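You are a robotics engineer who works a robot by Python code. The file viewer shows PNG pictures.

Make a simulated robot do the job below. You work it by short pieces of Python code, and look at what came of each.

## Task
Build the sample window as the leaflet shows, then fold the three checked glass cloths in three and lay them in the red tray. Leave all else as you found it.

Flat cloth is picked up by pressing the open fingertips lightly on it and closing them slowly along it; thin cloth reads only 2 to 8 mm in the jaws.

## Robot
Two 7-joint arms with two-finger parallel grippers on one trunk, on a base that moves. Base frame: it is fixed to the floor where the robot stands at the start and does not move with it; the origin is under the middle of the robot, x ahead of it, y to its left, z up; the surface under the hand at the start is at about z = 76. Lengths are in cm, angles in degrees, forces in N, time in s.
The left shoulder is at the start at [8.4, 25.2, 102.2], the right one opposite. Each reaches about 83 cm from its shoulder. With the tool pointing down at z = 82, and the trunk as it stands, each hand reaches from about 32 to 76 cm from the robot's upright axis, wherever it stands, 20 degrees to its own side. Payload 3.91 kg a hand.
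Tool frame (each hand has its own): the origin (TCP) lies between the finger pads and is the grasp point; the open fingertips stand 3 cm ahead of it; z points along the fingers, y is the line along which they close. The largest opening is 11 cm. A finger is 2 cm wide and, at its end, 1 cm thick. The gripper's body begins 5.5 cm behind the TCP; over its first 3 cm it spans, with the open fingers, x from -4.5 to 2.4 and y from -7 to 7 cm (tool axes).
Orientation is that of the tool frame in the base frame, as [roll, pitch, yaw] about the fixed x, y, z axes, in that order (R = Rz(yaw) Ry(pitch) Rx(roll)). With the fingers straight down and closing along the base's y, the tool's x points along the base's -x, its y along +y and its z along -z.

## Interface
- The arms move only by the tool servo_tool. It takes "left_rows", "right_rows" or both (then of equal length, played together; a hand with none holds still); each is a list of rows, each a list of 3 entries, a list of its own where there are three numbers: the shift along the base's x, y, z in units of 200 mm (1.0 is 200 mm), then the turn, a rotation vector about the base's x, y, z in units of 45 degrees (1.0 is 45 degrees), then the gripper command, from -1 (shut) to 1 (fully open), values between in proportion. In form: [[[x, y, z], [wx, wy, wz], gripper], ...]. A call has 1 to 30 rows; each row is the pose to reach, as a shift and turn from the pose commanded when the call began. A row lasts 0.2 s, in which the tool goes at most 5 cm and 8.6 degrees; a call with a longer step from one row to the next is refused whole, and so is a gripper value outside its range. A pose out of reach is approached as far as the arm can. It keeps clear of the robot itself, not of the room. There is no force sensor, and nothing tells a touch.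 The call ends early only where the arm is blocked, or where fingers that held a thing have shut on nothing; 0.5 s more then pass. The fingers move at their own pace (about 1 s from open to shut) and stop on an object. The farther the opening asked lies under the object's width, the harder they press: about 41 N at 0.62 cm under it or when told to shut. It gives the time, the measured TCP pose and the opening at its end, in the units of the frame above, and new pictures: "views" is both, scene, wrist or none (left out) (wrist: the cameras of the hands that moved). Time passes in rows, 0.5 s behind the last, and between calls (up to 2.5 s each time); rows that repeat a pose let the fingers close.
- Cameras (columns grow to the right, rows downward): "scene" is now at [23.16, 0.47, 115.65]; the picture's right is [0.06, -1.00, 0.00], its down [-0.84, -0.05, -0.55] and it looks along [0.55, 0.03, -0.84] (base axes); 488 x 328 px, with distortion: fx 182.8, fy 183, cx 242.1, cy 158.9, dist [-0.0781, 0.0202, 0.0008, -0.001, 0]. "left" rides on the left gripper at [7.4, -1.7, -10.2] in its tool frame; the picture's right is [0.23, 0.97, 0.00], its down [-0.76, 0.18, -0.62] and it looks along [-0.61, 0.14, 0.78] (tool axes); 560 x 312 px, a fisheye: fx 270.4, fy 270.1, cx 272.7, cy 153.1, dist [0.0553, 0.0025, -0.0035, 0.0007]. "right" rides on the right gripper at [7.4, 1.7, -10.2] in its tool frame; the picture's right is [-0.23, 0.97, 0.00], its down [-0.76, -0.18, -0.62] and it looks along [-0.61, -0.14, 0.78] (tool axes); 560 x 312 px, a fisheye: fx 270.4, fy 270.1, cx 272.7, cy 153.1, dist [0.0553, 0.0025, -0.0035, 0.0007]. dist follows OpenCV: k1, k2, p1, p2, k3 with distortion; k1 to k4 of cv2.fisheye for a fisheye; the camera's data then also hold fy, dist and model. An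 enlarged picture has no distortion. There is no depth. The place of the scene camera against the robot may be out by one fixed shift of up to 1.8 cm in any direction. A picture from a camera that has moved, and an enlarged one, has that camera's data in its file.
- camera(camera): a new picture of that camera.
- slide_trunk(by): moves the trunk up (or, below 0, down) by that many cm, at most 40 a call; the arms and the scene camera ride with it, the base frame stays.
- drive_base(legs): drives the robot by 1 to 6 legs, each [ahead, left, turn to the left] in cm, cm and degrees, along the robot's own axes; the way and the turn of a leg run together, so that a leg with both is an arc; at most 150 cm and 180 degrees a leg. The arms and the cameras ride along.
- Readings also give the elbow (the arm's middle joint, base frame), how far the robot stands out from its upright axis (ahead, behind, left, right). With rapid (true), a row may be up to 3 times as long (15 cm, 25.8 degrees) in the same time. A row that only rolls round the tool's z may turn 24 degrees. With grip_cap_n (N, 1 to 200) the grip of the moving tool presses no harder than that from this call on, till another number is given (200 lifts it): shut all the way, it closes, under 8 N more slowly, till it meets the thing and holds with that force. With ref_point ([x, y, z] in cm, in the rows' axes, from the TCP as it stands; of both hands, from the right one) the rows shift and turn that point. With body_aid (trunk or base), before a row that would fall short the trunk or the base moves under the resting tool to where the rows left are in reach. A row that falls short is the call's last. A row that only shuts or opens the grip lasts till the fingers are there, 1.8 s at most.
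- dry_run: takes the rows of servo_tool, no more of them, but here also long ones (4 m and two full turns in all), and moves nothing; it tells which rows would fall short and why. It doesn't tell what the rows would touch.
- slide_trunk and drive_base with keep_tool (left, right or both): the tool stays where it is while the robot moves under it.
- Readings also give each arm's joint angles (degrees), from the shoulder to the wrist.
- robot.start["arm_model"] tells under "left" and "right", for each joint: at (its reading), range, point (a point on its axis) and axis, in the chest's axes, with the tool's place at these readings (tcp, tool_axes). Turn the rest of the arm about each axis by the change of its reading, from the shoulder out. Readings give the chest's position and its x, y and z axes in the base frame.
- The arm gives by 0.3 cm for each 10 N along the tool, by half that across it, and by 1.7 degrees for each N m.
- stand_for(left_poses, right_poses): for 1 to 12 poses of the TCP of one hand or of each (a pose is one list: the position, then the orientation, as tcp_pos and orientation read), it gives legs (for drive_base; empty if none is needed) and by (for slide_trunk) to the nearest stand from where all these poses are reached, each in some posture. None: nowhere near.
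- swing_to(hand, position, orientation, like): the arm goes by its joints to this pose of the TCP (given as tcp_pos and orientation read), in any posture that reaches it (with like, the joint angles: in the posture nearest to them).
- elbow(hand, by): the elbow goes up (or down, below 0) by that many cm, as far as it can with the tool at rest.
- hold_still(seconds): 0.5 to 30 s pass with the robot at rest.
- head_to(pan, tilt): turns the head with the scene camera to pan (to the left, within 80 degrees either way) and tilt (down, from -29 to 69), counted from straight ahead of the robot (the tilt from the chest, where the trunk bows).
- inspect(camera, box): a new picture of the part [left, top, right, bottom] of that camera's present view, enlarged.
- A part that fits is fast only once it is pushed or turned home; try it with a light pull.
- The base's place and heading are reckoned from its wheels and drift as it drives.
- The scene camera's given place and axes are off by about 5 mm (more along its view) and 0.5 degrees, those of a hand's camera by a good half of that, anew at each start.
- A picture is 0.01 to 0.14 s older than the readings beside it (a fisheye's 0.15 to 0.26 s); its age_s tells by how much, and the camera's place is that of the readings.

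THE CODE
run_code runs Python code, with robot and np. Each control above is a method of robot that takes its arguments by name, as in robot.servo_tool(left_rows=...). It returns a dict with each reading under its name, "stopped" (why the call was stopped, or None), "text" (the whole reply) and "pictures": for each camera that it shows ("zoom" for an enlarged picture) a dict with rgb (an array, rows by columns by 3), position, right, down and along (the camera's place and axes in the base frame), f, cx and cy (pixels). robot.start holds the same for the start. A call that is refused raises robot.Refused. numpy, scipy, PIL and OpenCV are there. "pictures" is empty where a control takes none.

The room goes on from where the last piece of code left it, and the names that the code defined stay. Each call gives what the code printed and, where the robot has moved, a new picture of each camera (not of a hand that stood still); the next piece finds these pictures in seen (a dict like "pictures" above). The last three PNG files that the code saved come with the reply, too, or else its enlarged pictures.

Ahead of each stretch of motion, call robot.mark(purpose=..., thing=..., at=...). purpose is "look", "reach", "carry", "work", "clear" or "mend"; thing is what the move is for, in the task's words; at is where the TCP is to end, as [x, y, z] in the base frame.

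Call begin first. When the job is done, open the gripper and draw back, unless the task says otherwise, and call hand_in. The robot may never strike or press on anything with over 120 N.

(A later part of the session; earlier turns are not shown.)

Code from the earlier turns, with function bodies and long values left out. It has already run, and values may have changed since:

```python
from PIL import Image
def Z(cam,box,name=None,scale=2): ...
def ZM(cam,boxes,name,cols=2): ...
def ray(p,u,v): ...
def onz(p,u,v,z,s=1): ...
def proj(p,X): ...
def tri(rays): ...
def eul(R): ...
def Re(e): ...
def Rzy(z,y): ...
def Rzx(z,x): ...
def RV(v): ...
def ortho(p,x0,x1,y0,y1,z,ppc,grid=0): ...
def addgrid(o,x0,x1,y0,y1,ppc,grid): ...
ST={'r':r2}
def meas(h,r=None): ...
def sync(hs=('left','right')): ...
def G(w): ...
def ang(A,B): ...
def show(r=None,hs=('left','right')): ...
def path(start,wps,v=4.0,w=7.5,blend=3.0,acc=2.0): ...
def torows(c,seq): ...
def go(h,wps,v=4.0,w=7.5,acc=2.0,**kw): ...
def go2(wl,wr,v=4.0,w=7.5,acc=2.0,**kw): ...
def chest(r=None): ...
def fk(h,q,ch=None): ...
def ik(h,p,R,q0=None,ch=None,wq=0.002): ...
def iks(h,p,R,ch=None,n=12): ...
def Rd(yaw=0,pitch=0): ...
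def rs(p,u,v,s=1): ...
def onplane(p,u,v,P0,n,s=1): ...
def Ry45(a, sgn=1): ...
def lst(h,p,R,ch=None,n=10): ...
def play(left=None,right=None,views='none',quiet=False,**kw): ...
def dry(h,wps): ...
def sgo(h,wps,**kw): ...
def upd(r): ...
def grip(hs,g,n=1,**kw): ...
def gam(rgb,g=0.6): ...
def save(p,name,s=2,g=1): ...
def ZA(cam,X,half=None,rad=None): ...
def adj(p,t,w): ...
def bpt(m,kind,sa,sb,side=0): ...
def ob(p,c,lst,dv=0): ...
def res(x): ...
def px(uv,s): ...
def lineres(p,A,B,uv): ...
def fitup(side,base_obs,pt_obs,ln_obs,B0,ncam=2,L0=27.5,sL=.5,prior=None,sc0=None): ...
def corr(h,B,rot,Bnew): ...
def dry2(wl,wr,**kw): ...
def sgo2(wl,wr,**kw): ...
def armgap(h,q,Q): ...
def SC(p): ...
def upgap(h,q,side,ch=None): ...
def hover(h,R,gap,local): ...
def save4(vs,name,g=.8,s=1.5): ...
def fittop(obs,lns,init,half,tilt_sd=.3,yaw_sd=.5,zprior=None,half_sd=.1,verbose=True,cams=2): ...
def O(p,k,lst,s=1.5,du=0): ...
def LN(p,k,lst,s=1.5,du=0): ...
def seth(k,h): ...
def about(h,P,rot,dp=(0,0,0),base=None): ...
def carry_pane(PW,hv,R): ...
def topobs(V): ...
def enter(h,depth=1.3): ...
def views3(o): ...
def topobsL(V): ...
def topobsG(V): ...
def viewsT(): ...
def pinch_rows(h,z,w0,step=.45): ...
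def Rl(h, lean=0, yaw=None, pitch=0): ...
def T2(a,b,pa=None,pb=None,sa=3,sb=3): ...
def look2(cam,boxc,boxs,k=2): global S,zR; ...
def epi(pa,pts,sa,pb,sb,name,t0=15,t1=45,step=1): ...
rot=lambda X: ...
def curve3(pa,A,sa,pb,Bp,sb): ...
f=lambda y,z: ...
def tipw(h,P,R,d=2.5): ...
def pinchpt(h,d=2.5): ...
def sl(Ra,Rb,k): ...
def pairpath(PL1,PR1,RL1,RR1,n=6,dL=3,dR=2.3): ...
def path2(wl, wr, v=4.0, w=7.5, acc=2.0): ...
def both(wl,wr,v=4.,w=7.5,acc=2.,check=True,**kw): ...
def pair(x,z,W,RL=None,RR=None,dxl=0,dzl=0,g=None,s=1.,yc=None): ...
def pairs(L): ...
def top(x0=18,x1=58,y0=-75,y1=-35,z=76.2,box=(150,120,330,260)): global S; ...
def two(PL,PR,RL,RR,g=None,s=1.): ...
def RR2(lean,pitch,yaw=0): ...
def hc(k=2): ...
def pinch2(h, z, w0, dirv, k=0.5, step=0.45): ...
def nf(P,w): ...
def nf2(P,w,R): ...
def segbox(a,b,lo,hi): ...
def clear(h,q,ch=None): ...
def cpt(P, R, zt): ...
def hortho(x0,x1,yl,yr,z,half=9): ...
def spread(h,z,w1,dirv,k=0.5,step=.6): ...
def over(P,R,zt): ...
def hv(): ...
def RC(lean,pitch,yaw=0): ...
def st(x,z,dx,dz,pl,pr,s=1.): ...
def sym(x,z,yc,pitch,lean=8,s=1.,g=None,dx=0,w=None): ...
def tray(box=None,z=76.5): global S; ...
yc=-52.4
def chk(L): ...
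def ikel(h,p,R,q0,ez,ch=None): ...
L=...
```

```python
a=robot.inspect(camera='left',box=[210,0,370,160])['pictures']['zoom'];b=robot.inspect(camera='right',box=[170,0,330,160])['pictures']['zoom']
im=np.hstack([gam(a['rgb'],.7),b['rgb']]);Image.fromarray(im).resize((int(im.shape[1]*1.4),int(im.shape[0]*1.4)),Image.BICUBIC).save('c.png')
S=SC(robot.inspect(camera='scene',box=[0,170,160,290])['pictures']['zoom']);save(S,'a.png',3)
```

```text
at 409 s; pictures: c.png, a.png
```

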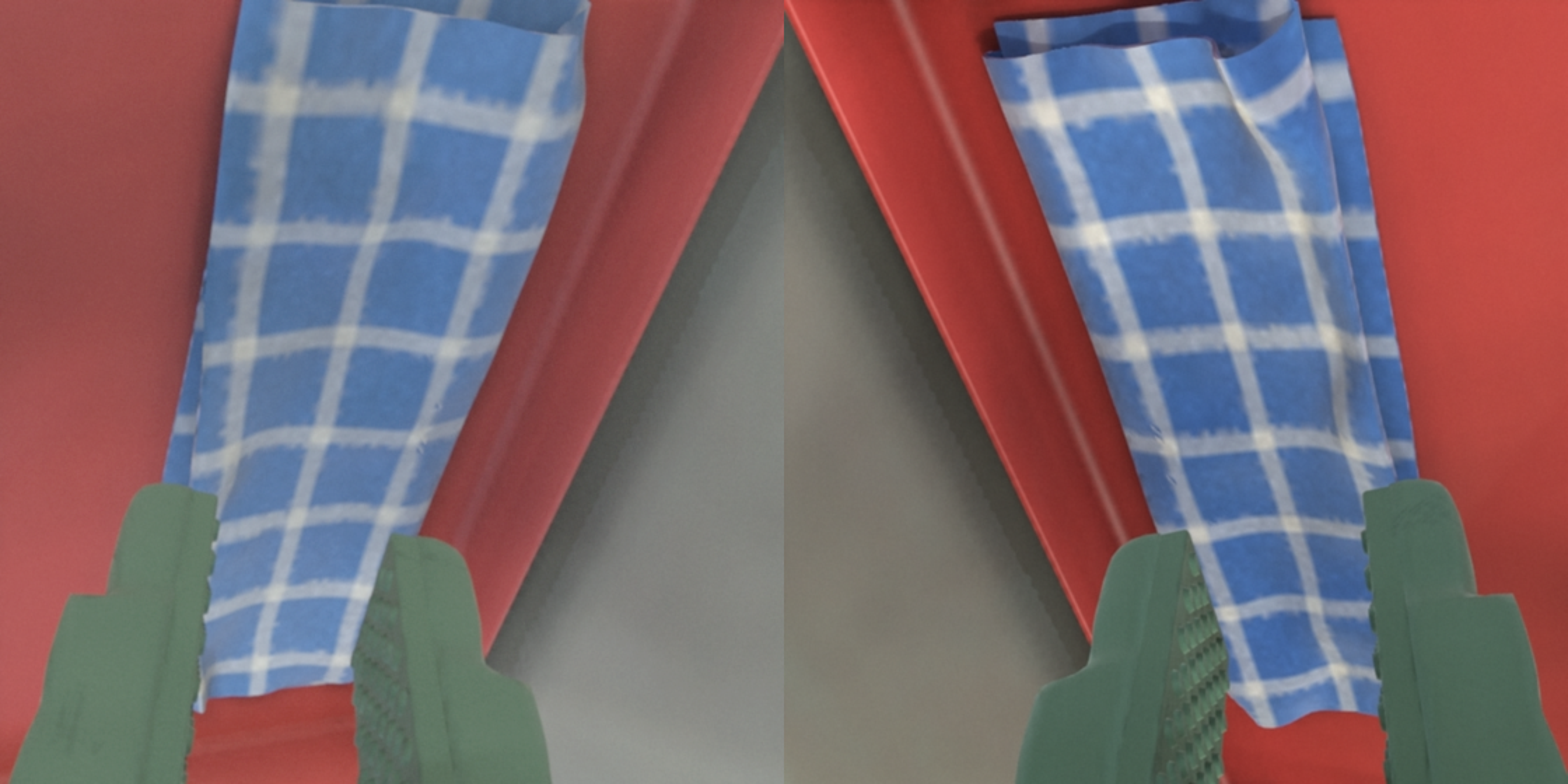

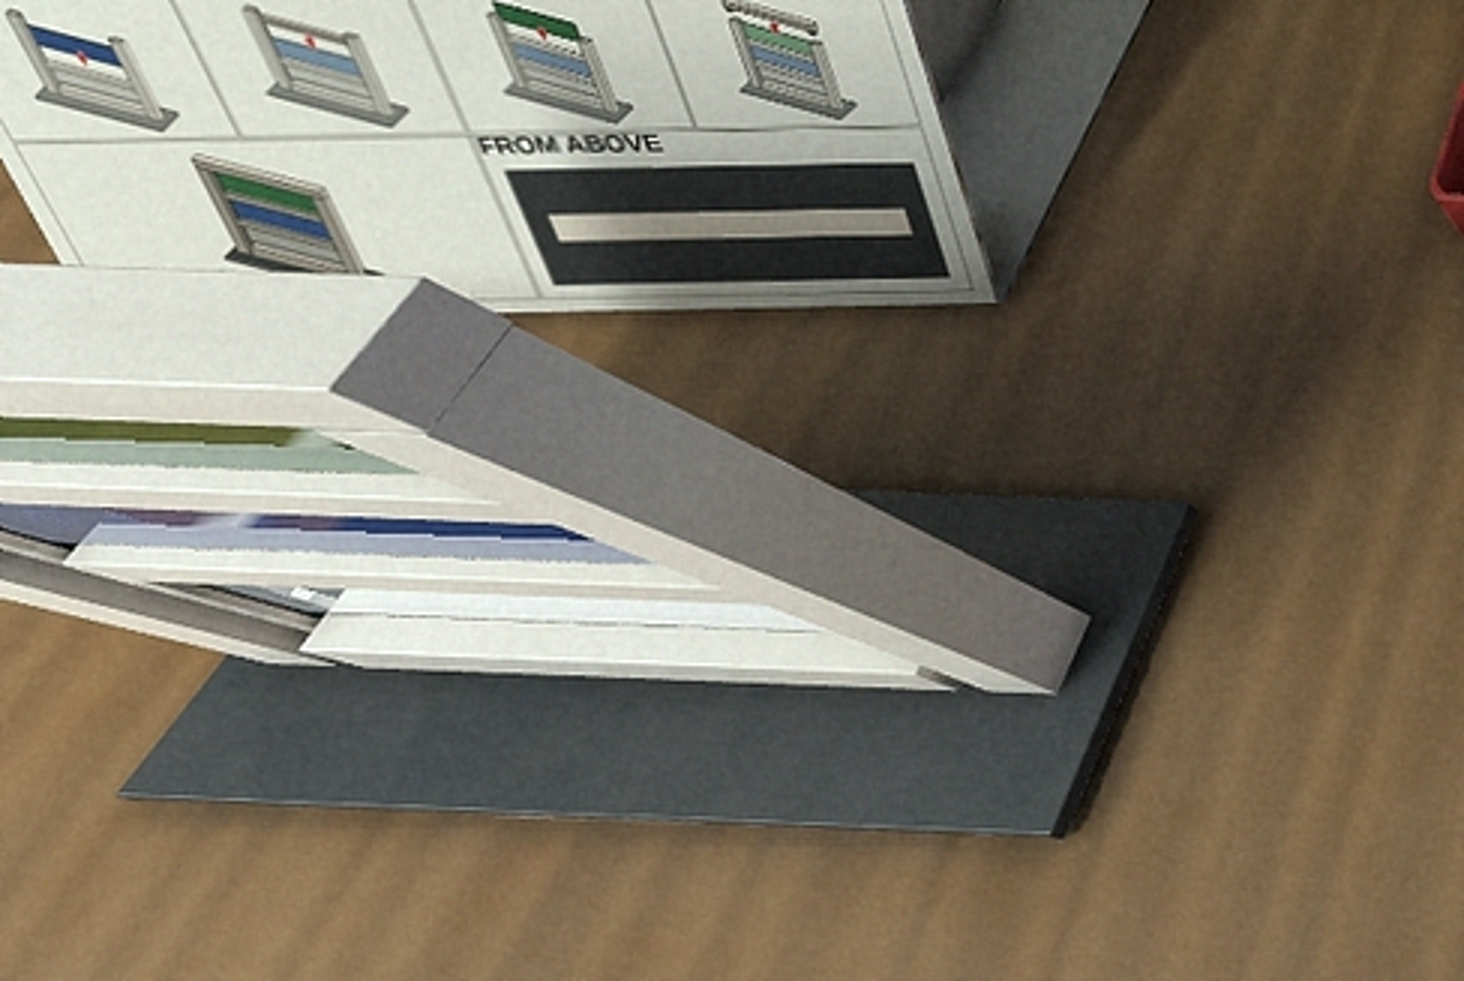

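```python
robot.mark(purpose='reach',thing='green glass cloth',at=[45,70,118])
RL_,RR_=RR2(25,10)
r=both([((53,-35,118),RL_,G(4.6))],[((50,-75,118),RR_,G(4.6))],v=4.5)
print(clear('left',ST['r']['left_joint angles']))
r=robot.drive_base(legs=[[-19,12,0.7],[0,85,0],[8,8,0]]);upd(r);print(r['stopped'],r['robot x, y, heading'],r['stands out']);sync();show()
S=SC(ZA('scene',[70,62,78],half=50));save(S,'a.png',3)
Image.fromarray(ortho(S,52,90,32,92,77,22,5)).save('b.png')
```

```text
left [ 52.96 -34.98 118.03] [169.1  24.5  85.5] w 4.64 err [-0.04  0.02  0.03] [0.1  0.09 0.08] q [140.3, 58.8, -110.4, 118.1, 116.9, -65.1, -36.9] elb [30.8, -2.91, 133.39]
right [ 49.99 -75.02 118.09] [-168.8   24.4  -85.4] w 4.56 err [-0.01 -0.02  0.09] [-0.18 -0.19 -0.11] q [103.7, 60.1, -64.9, 123.7, 105.1, -83.6, -26.4] elb [32.49, -107.81, 123.8]
[np.float64(22.0), np.float64(31.6)]
None [0.01, 49.54, -0.4] [47.0, 28.0, 59.0, 60.0]
left [ 42.15  69.72 117.97] [169.2  24.5  85.7] w 4.64 err [0. 0. 0.] [0. 0. 0.] q [140.2, 58.7, -110.4, 118.0, 116.9, -65.1, -36.9] elb [19.81, 101.6, 133.4]
right [ 39.32  29.7  118.02] [-168.9   24.4  -85.3] w 4.56 err [0. 0. 0.] [0. 0. 0.] q [103.7, 60.0, -64.9, 123.6, 105.1, -83.6, -26.4] elb [21.79, -3.22, 123.71]
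at 421 s; pictures: scene, right, left, a.png, b.png
```

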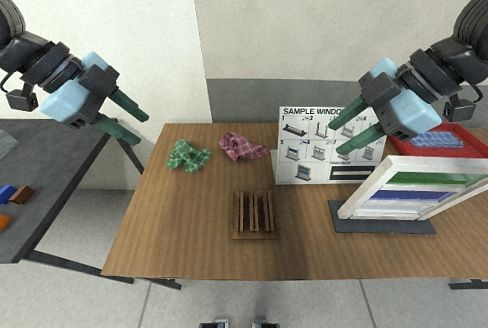

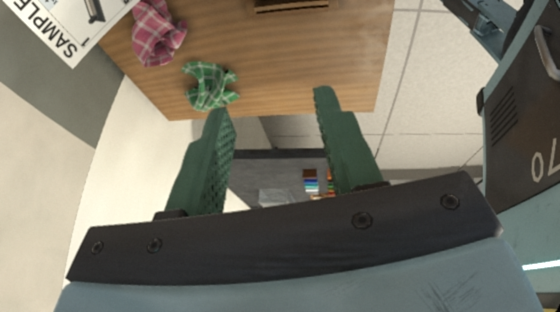

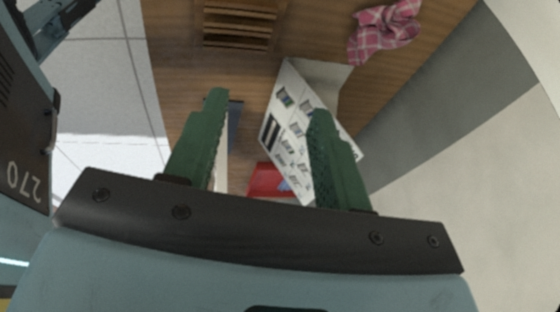

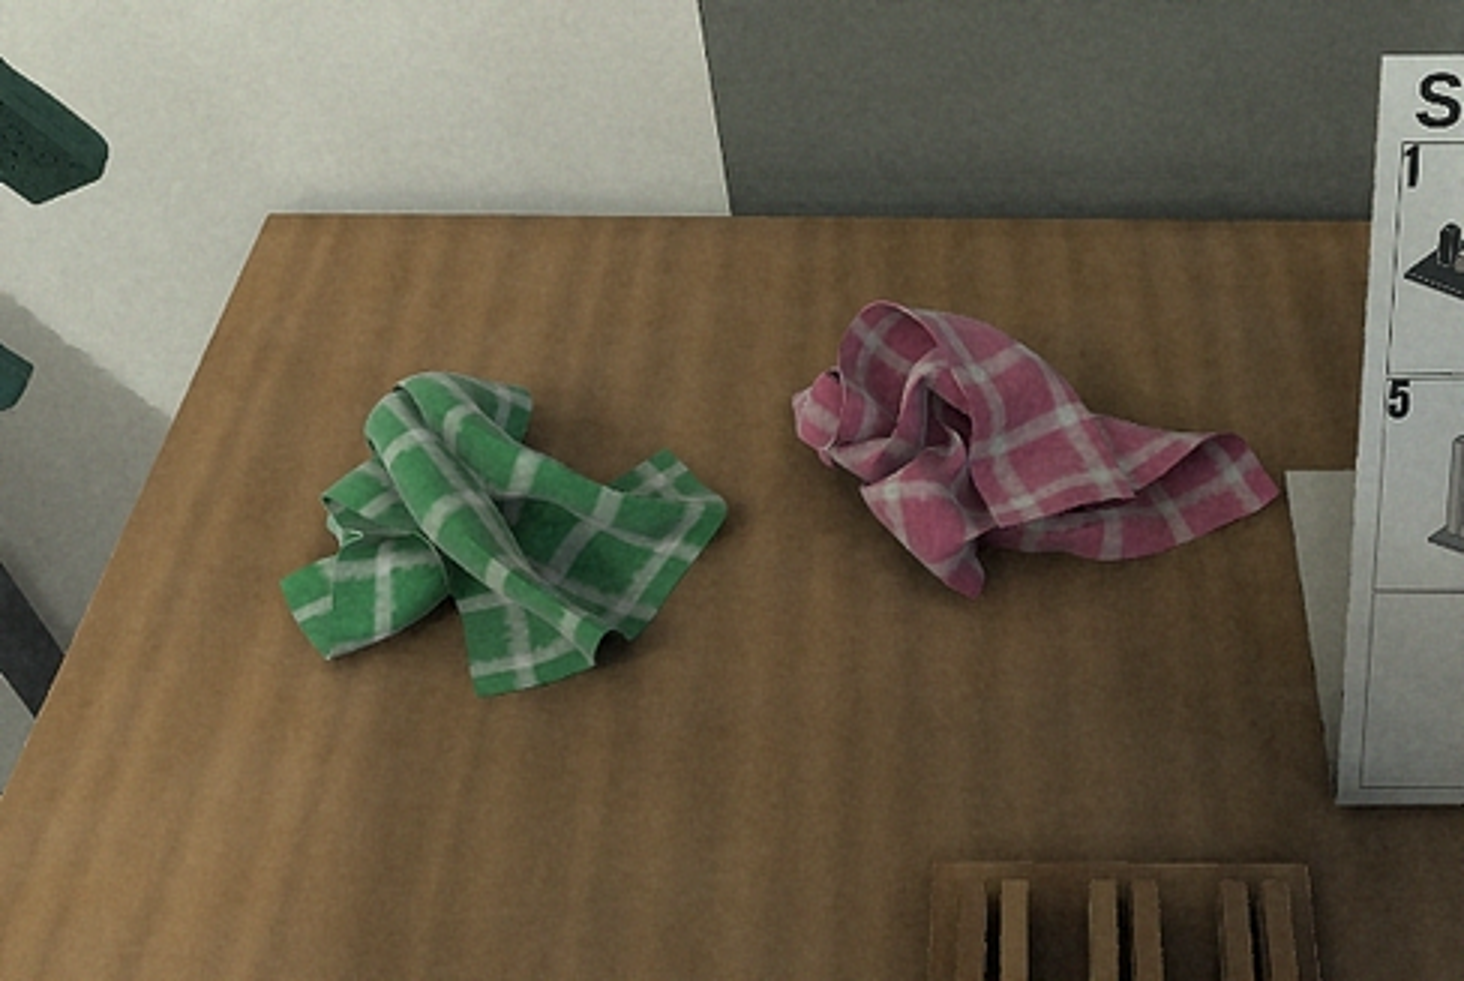

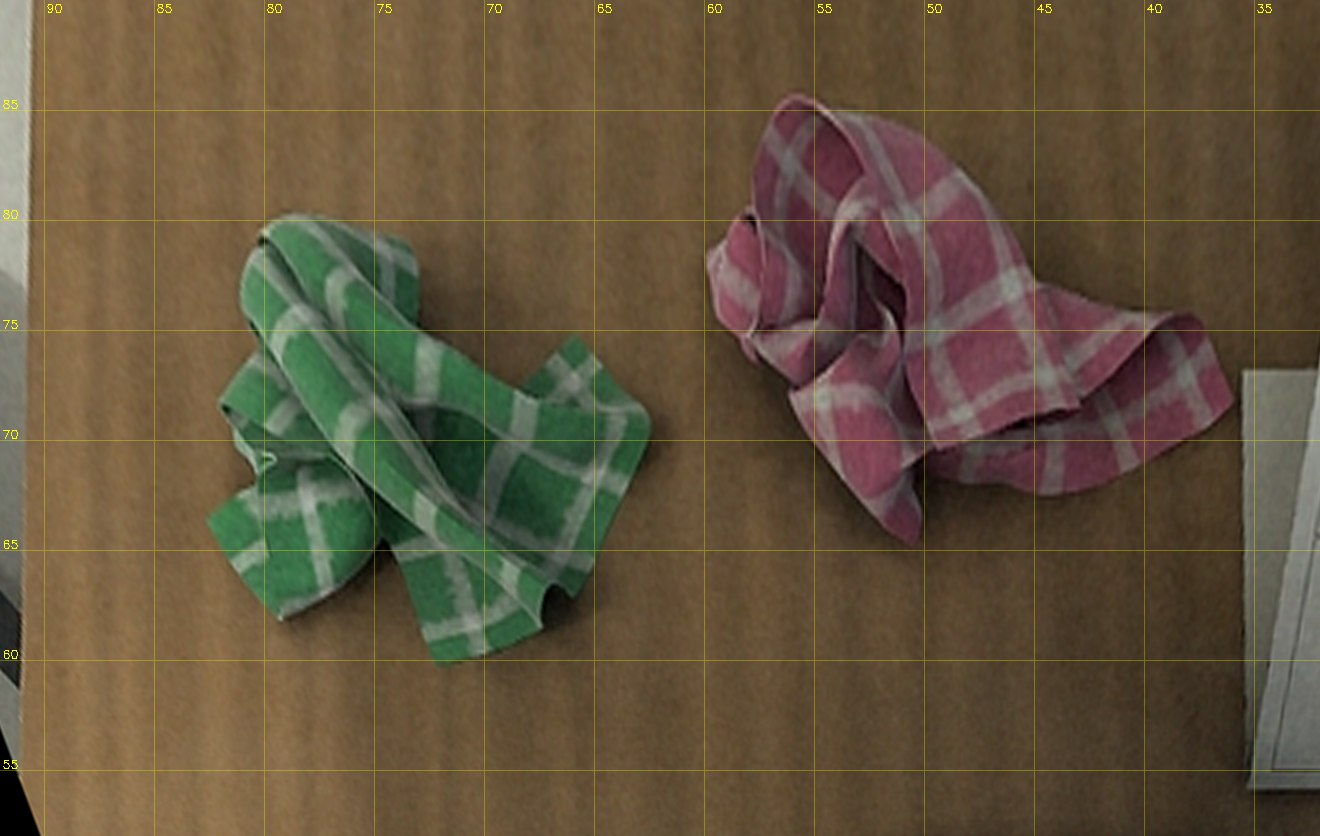

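```python
p=seen['scene']
for uv in ((180,287),(150,278),(130,283),(22,255),(103,274)): print(uv,np.round(onz(p,*uv,0) ,1))
S=SC(ZA('scene',[69,72,78],half=24));save(S,'a.png',3)
Image.fromarray(gam(ortho(S,56,84,59,86,76.3,40,2),.8)).save('b.png')
Z('scene',[80,230,300,328],'c.png',3);
```

```text
(180, 287) [24.2 89.2  0. ]
(150, 278) [ 28.8 110.2   0. ]
(130, 283) [ 25.6 122.6   0. ]
(22, 255) [ 41.1 208.6   0. ]
(103, 274) [ 30.2 143.2   0. ]
at 421 s; pictures: a.png, b.png, c.png
```

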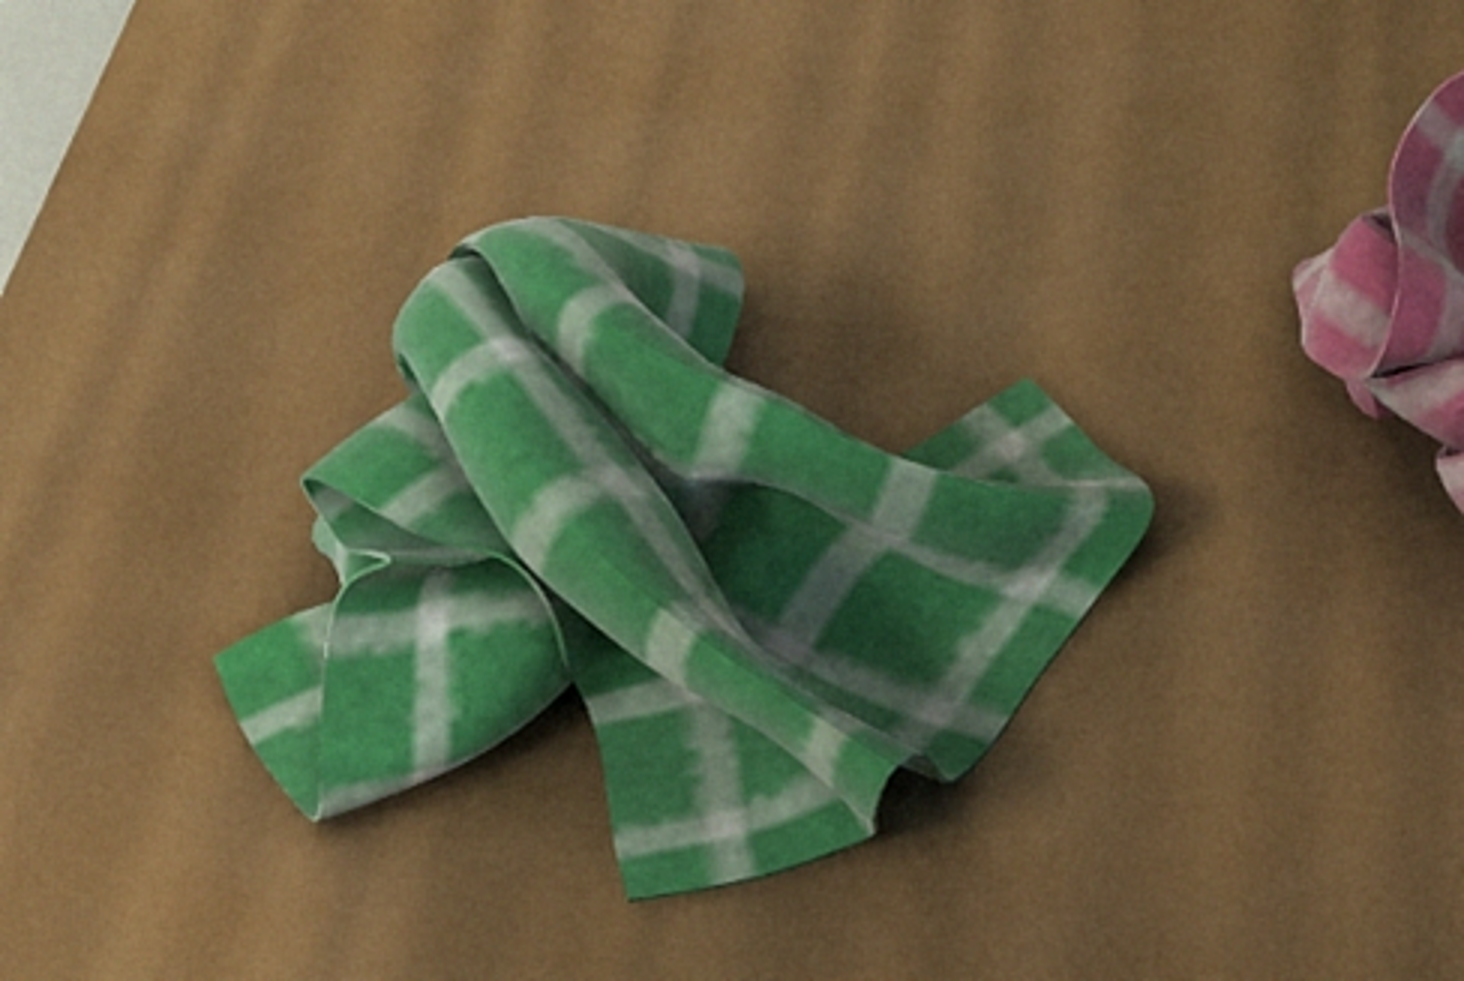

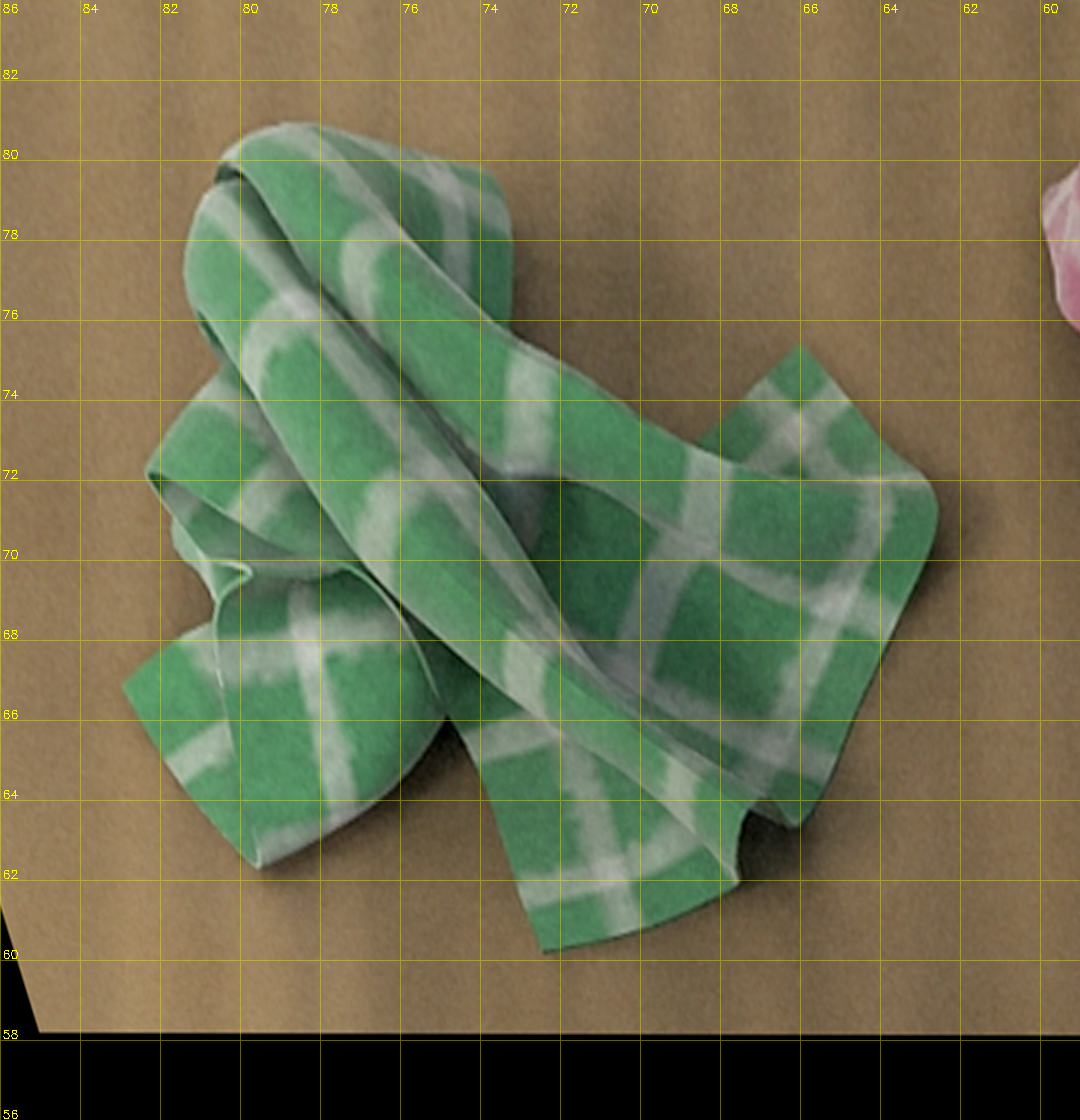

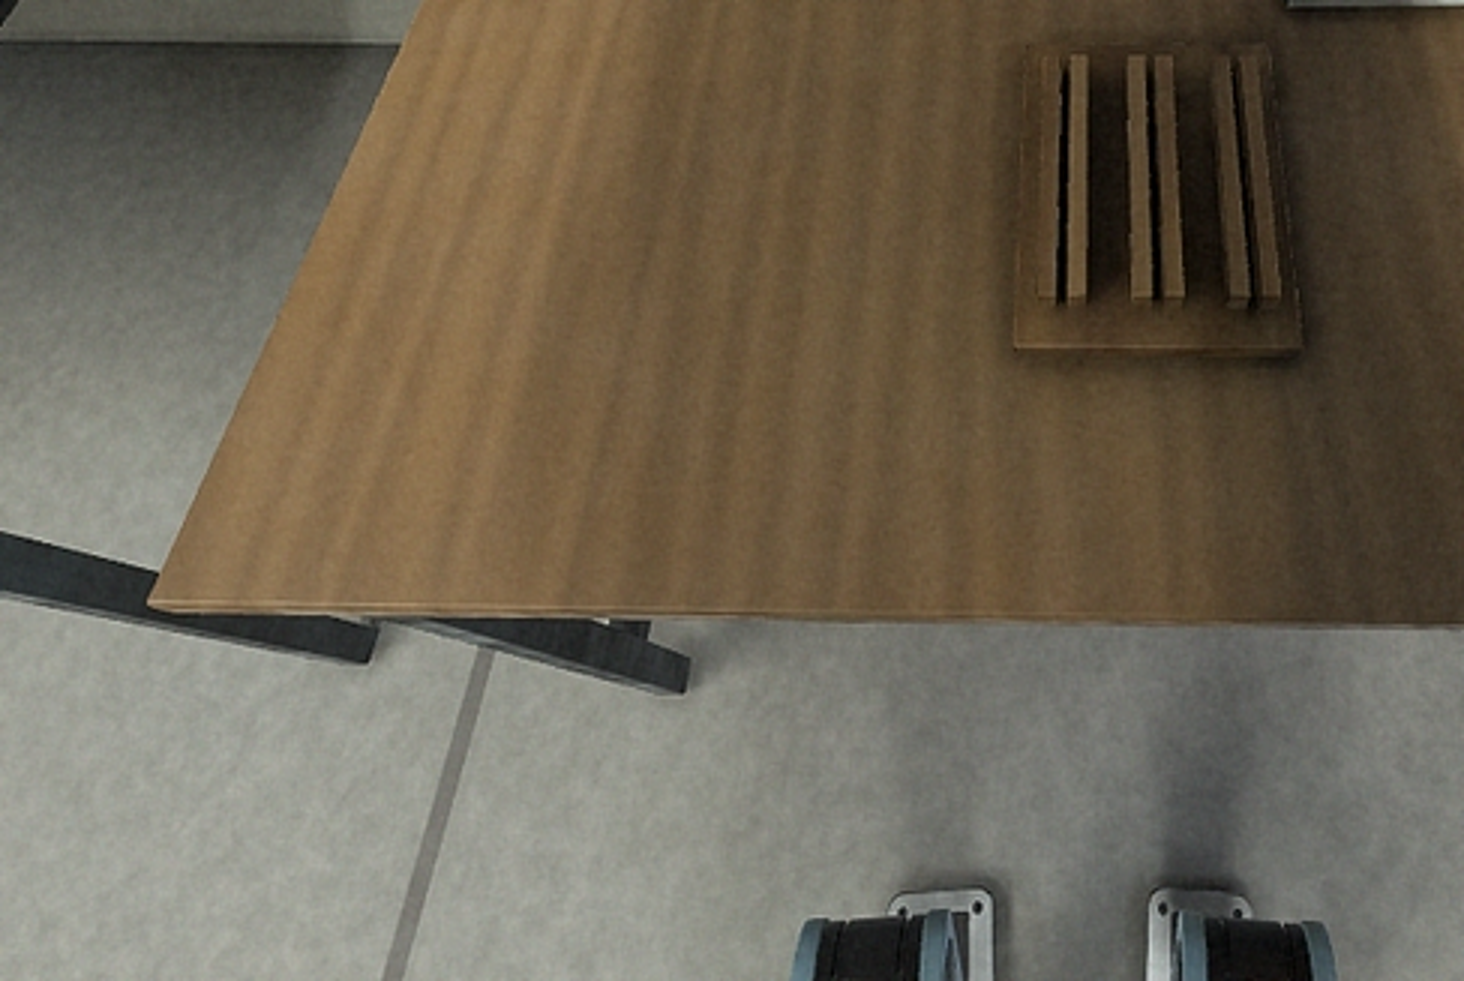

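```python
robot.mark(purpose='reach',thing='green glass cloth, near corner',at=[62.8,72,86])
r=robot.drive_base(legs=[[10,7,0.4]]);upd(r);print(r['stopped'],r['robot x, y, heading']);sync()
RA=RV([0,0,18])@Rl('left',8)
r=sgo('left',[(over([63,72.3],RA,86),RA,G(4.2))],v=4.5)
print(clear('left',ST['r']['left_joint angles']),clear('right',ST['r']['right_joint angles']))
S=SC(ZA('scene',[67,72,78],half=26));save(S,'a.png',3)
pl=robot.camera(camera='left')['pictures']['left']
Image.fromarray(np.hstack([gam(ortho(S,56,70,64,78,76.2,50,1),.8),gam(ortho(pl,56,70,64,78,76.2,50,1),.7)])).save('b.png');save(pl,'c.png',2.5)
```

```text
None [10.13, 56.74, 0.4]
left [62.7  72.63 85.97] [180.    7.8 107.8] w 4.33 err [-0.16 -0.09 -0.03] [ 0.19  0.06 -0.2 ] q [105.9, 25.1, -125.1, 80.7, 100.9, -48.7, -21.6] elb [43.99, 93.7, 121.73]
[np.float64(60.6), np.float64(35.6)] [np.float64(17.0), np.float64(15.6)]
at 425 s; pictures: scene, right, left, a.png, b.png, c.png
```

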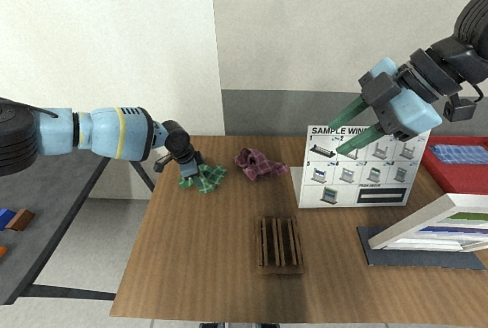

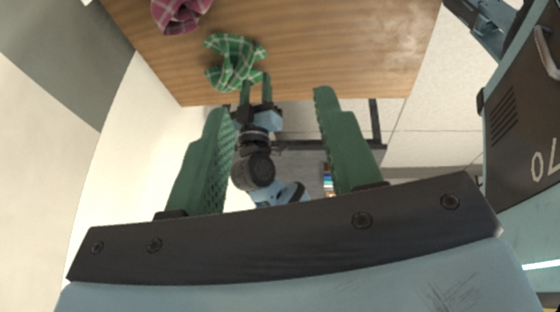

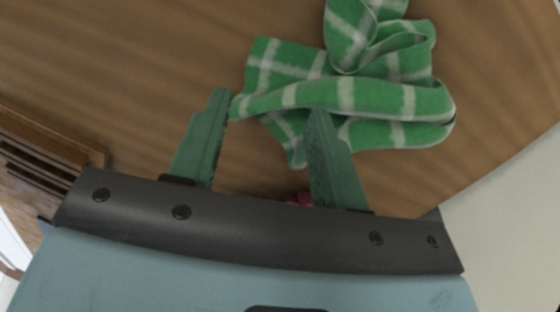

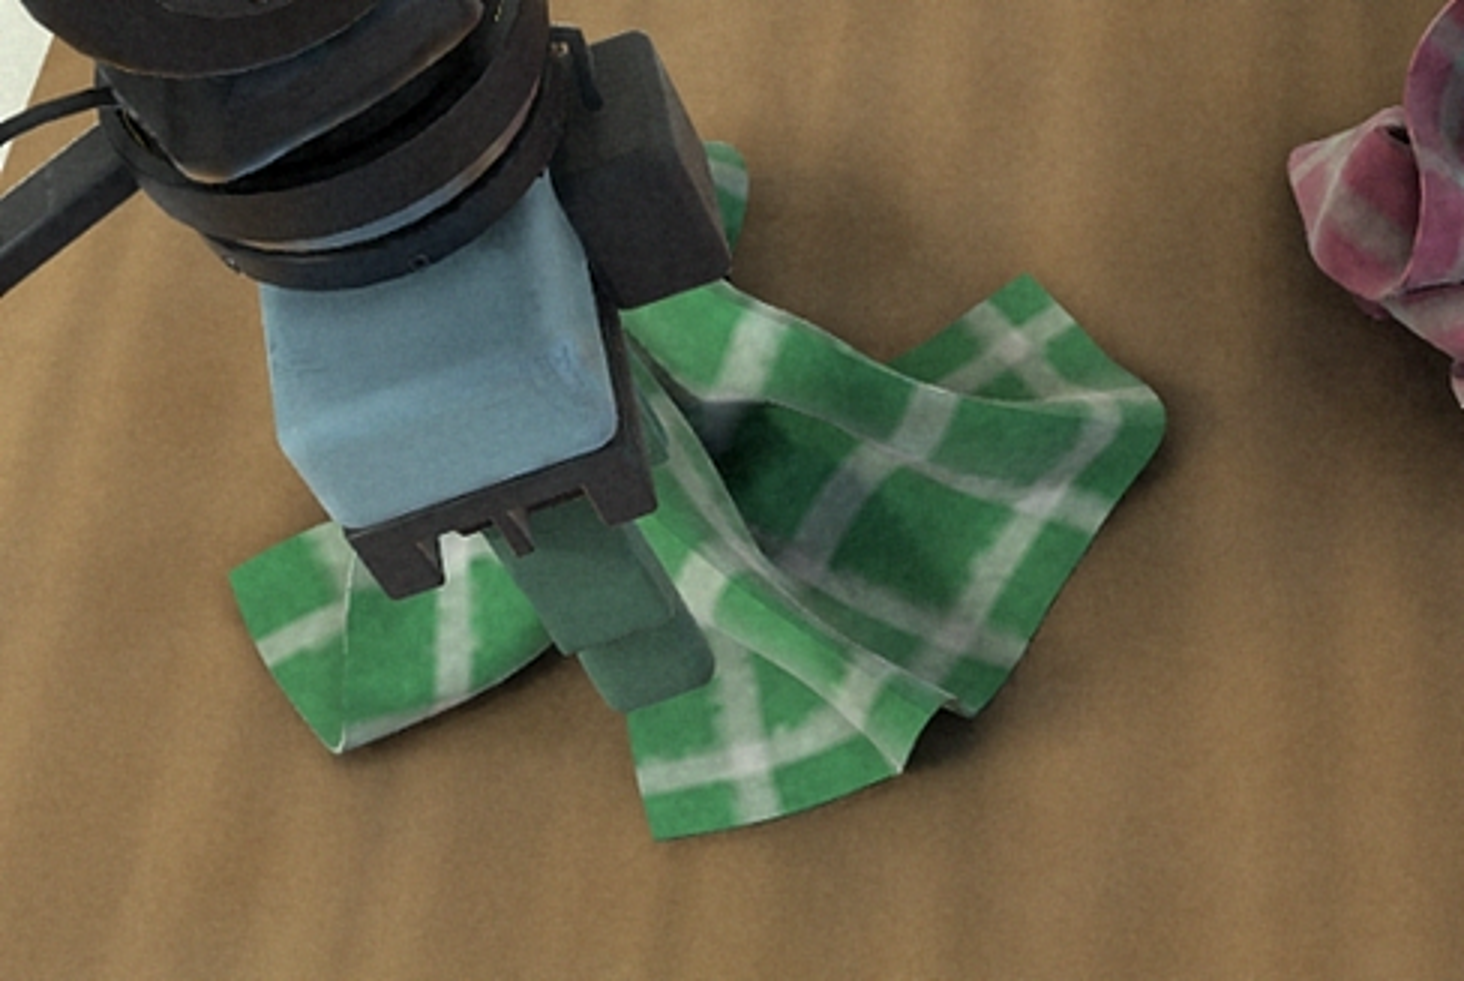

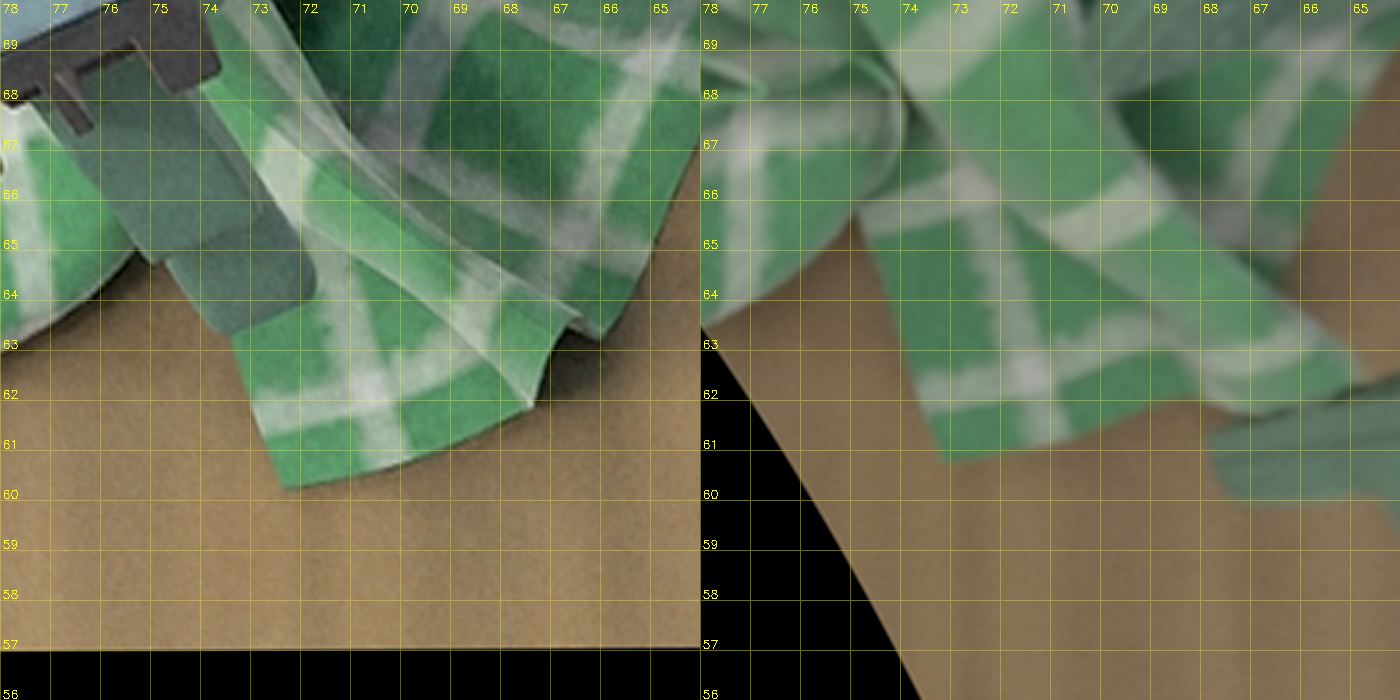

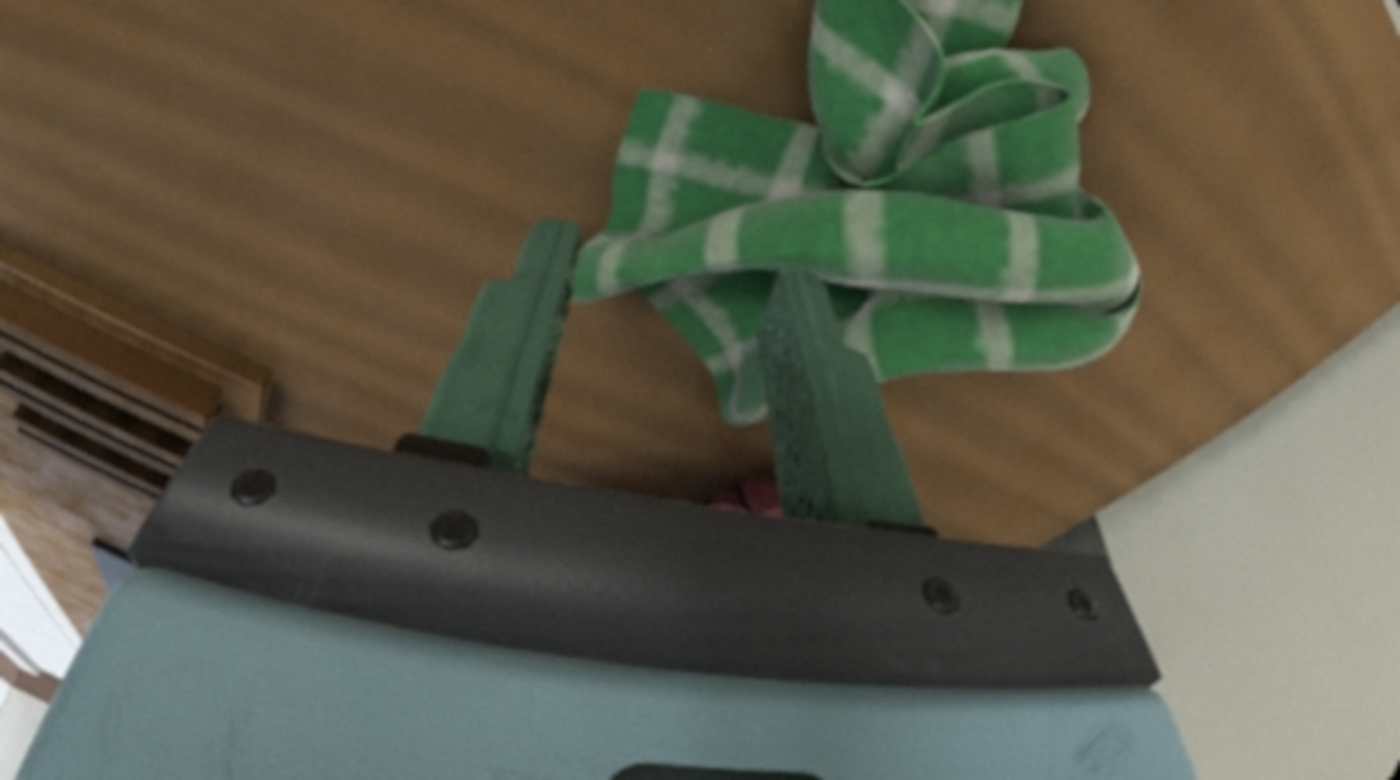

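```python
robot.mark(purpose='reach',thing='green glass cloth, near corner',at=[63.7,72.7,78.6])
P=[63.75,72.25]
r=sgo('left',[(over(P,RA,80.2),RA,G(4.1)),(over(P,RA,78.62),RA,None,.3)],v=3)
Z('left',[170,0,380,190],'c.png',1.6);
```

```text
left [63.64 72.6  79.09] [179.5   7.8 108.1] w 4.03 err [ 0.03 -0.07  0.47] [ 0.34 -0.41  0.17] q [96.4, 20.6, -124.7, 68.9, 100.5, -44.9, -26.2] elb [44.19, 91.21, 116.51]
at 427 s; pictures: scene, left, c.png
```

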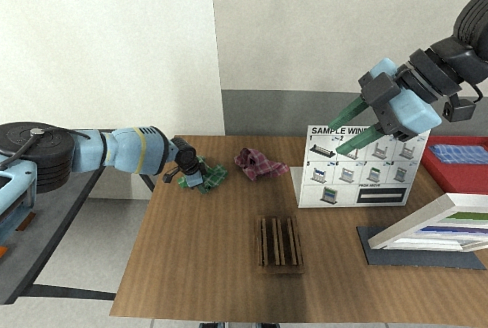

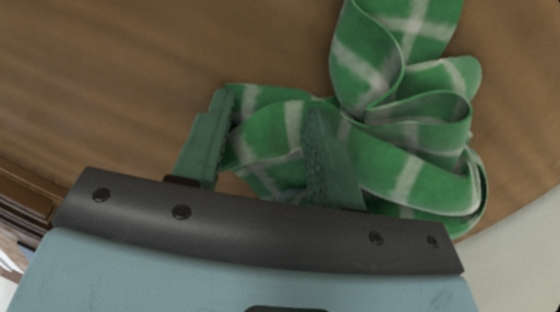

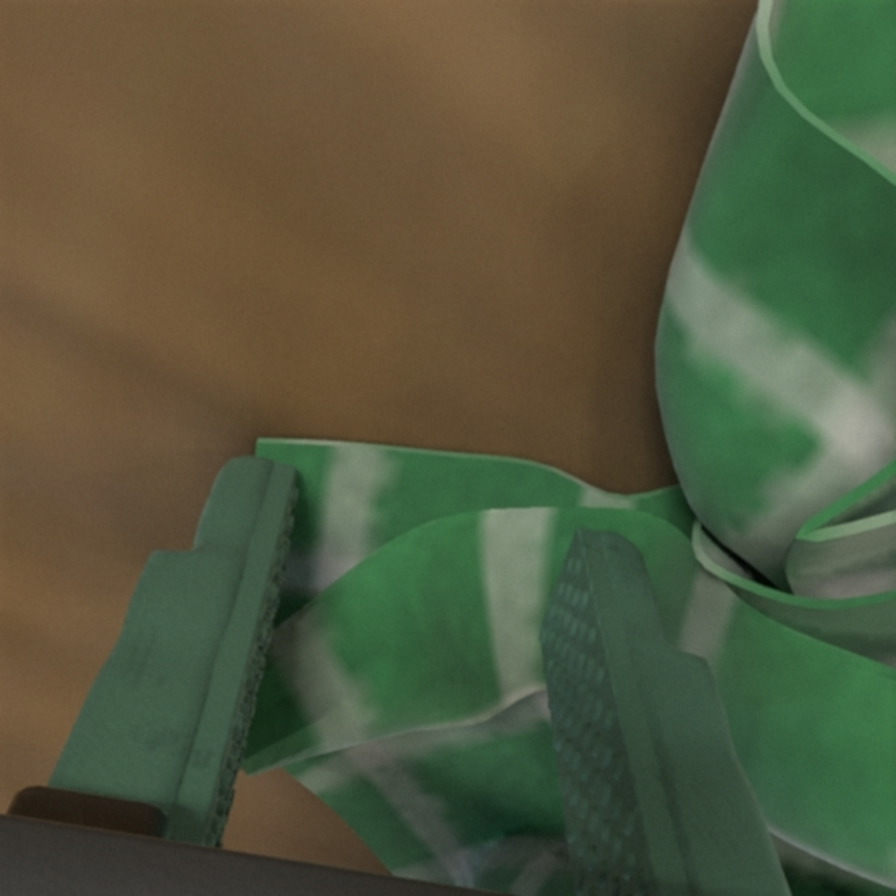

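```python
robot.mark(purpose='mend',thing='green glass cloth, near corner',at=[62,72.3,81.5])
u=np.array([.95,.31])
r=sgo('left',[(over(P,RA,81.8),RA,None),(over(np.array(P)-2.2*u,RA,81.2),RA,G(1.5),.4)],v=3)
Z('left',[170,0,380,190],'c.png',1.6);
S=SC(ZA('scene',[67,72,78],half=26));save(S,'a.png',3)
```

```text
left [61.43 71.93 81.23] [179.9   8.1 108.1] w 1.48 err [-0.09 -0.06  0.03] [-0.06 -0.13  0.11] q [99.0, 24.2, -123.3, 78.6, 94.8, -46.3, -18.8] elb [43.91, 93.19, 118.01]
at 428 s; pictures: scene, left, c.png, a.png
```

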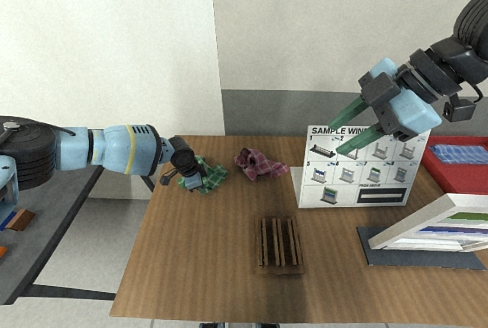

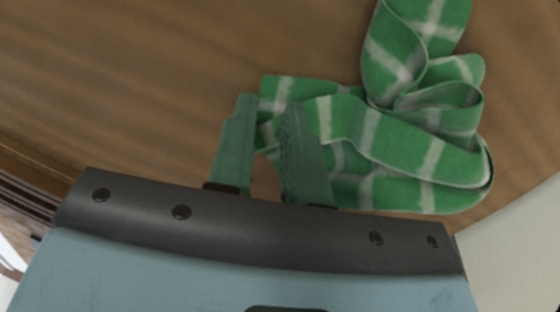

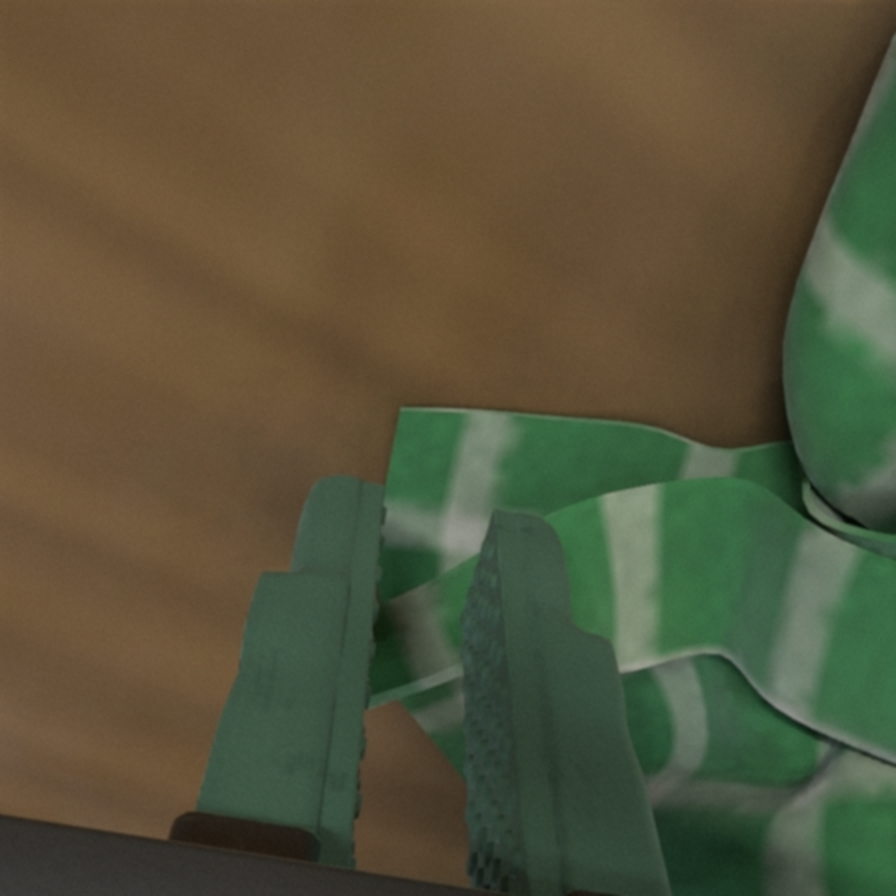

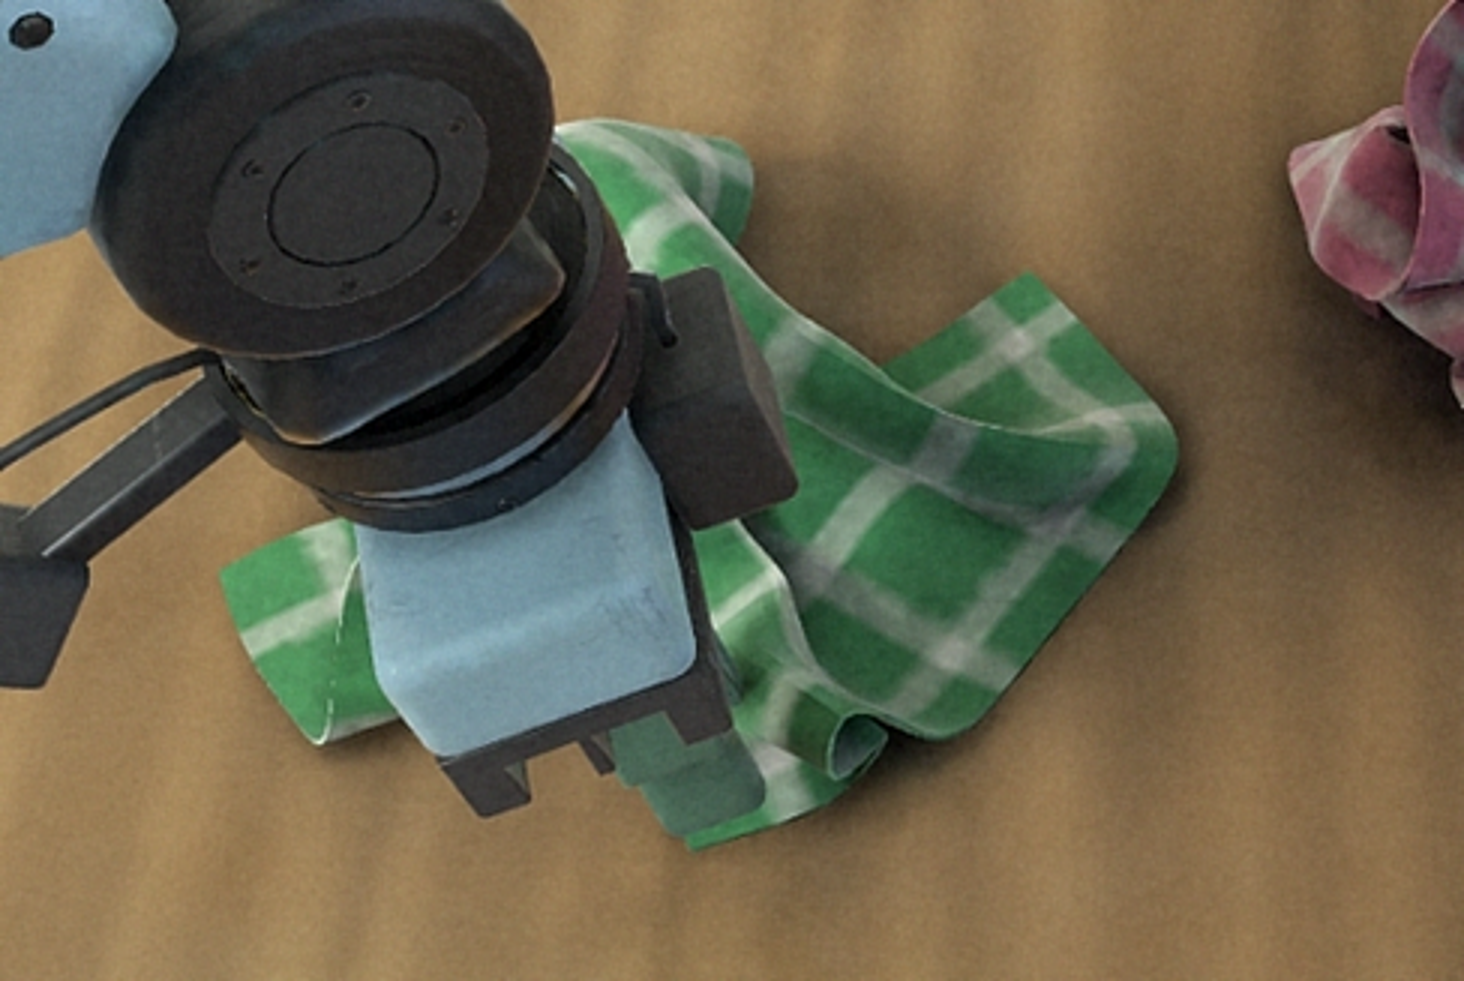

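```python
pz=robot.inspect(camera='left',box=[190,0,420,200])['pictures']['zoom']
Image.fromarray(gam(ortho(pz,58,70,67,79,76.0,80,1),.7)).save('b.png')
```

```text
at 428 s; pictures: b.png
```

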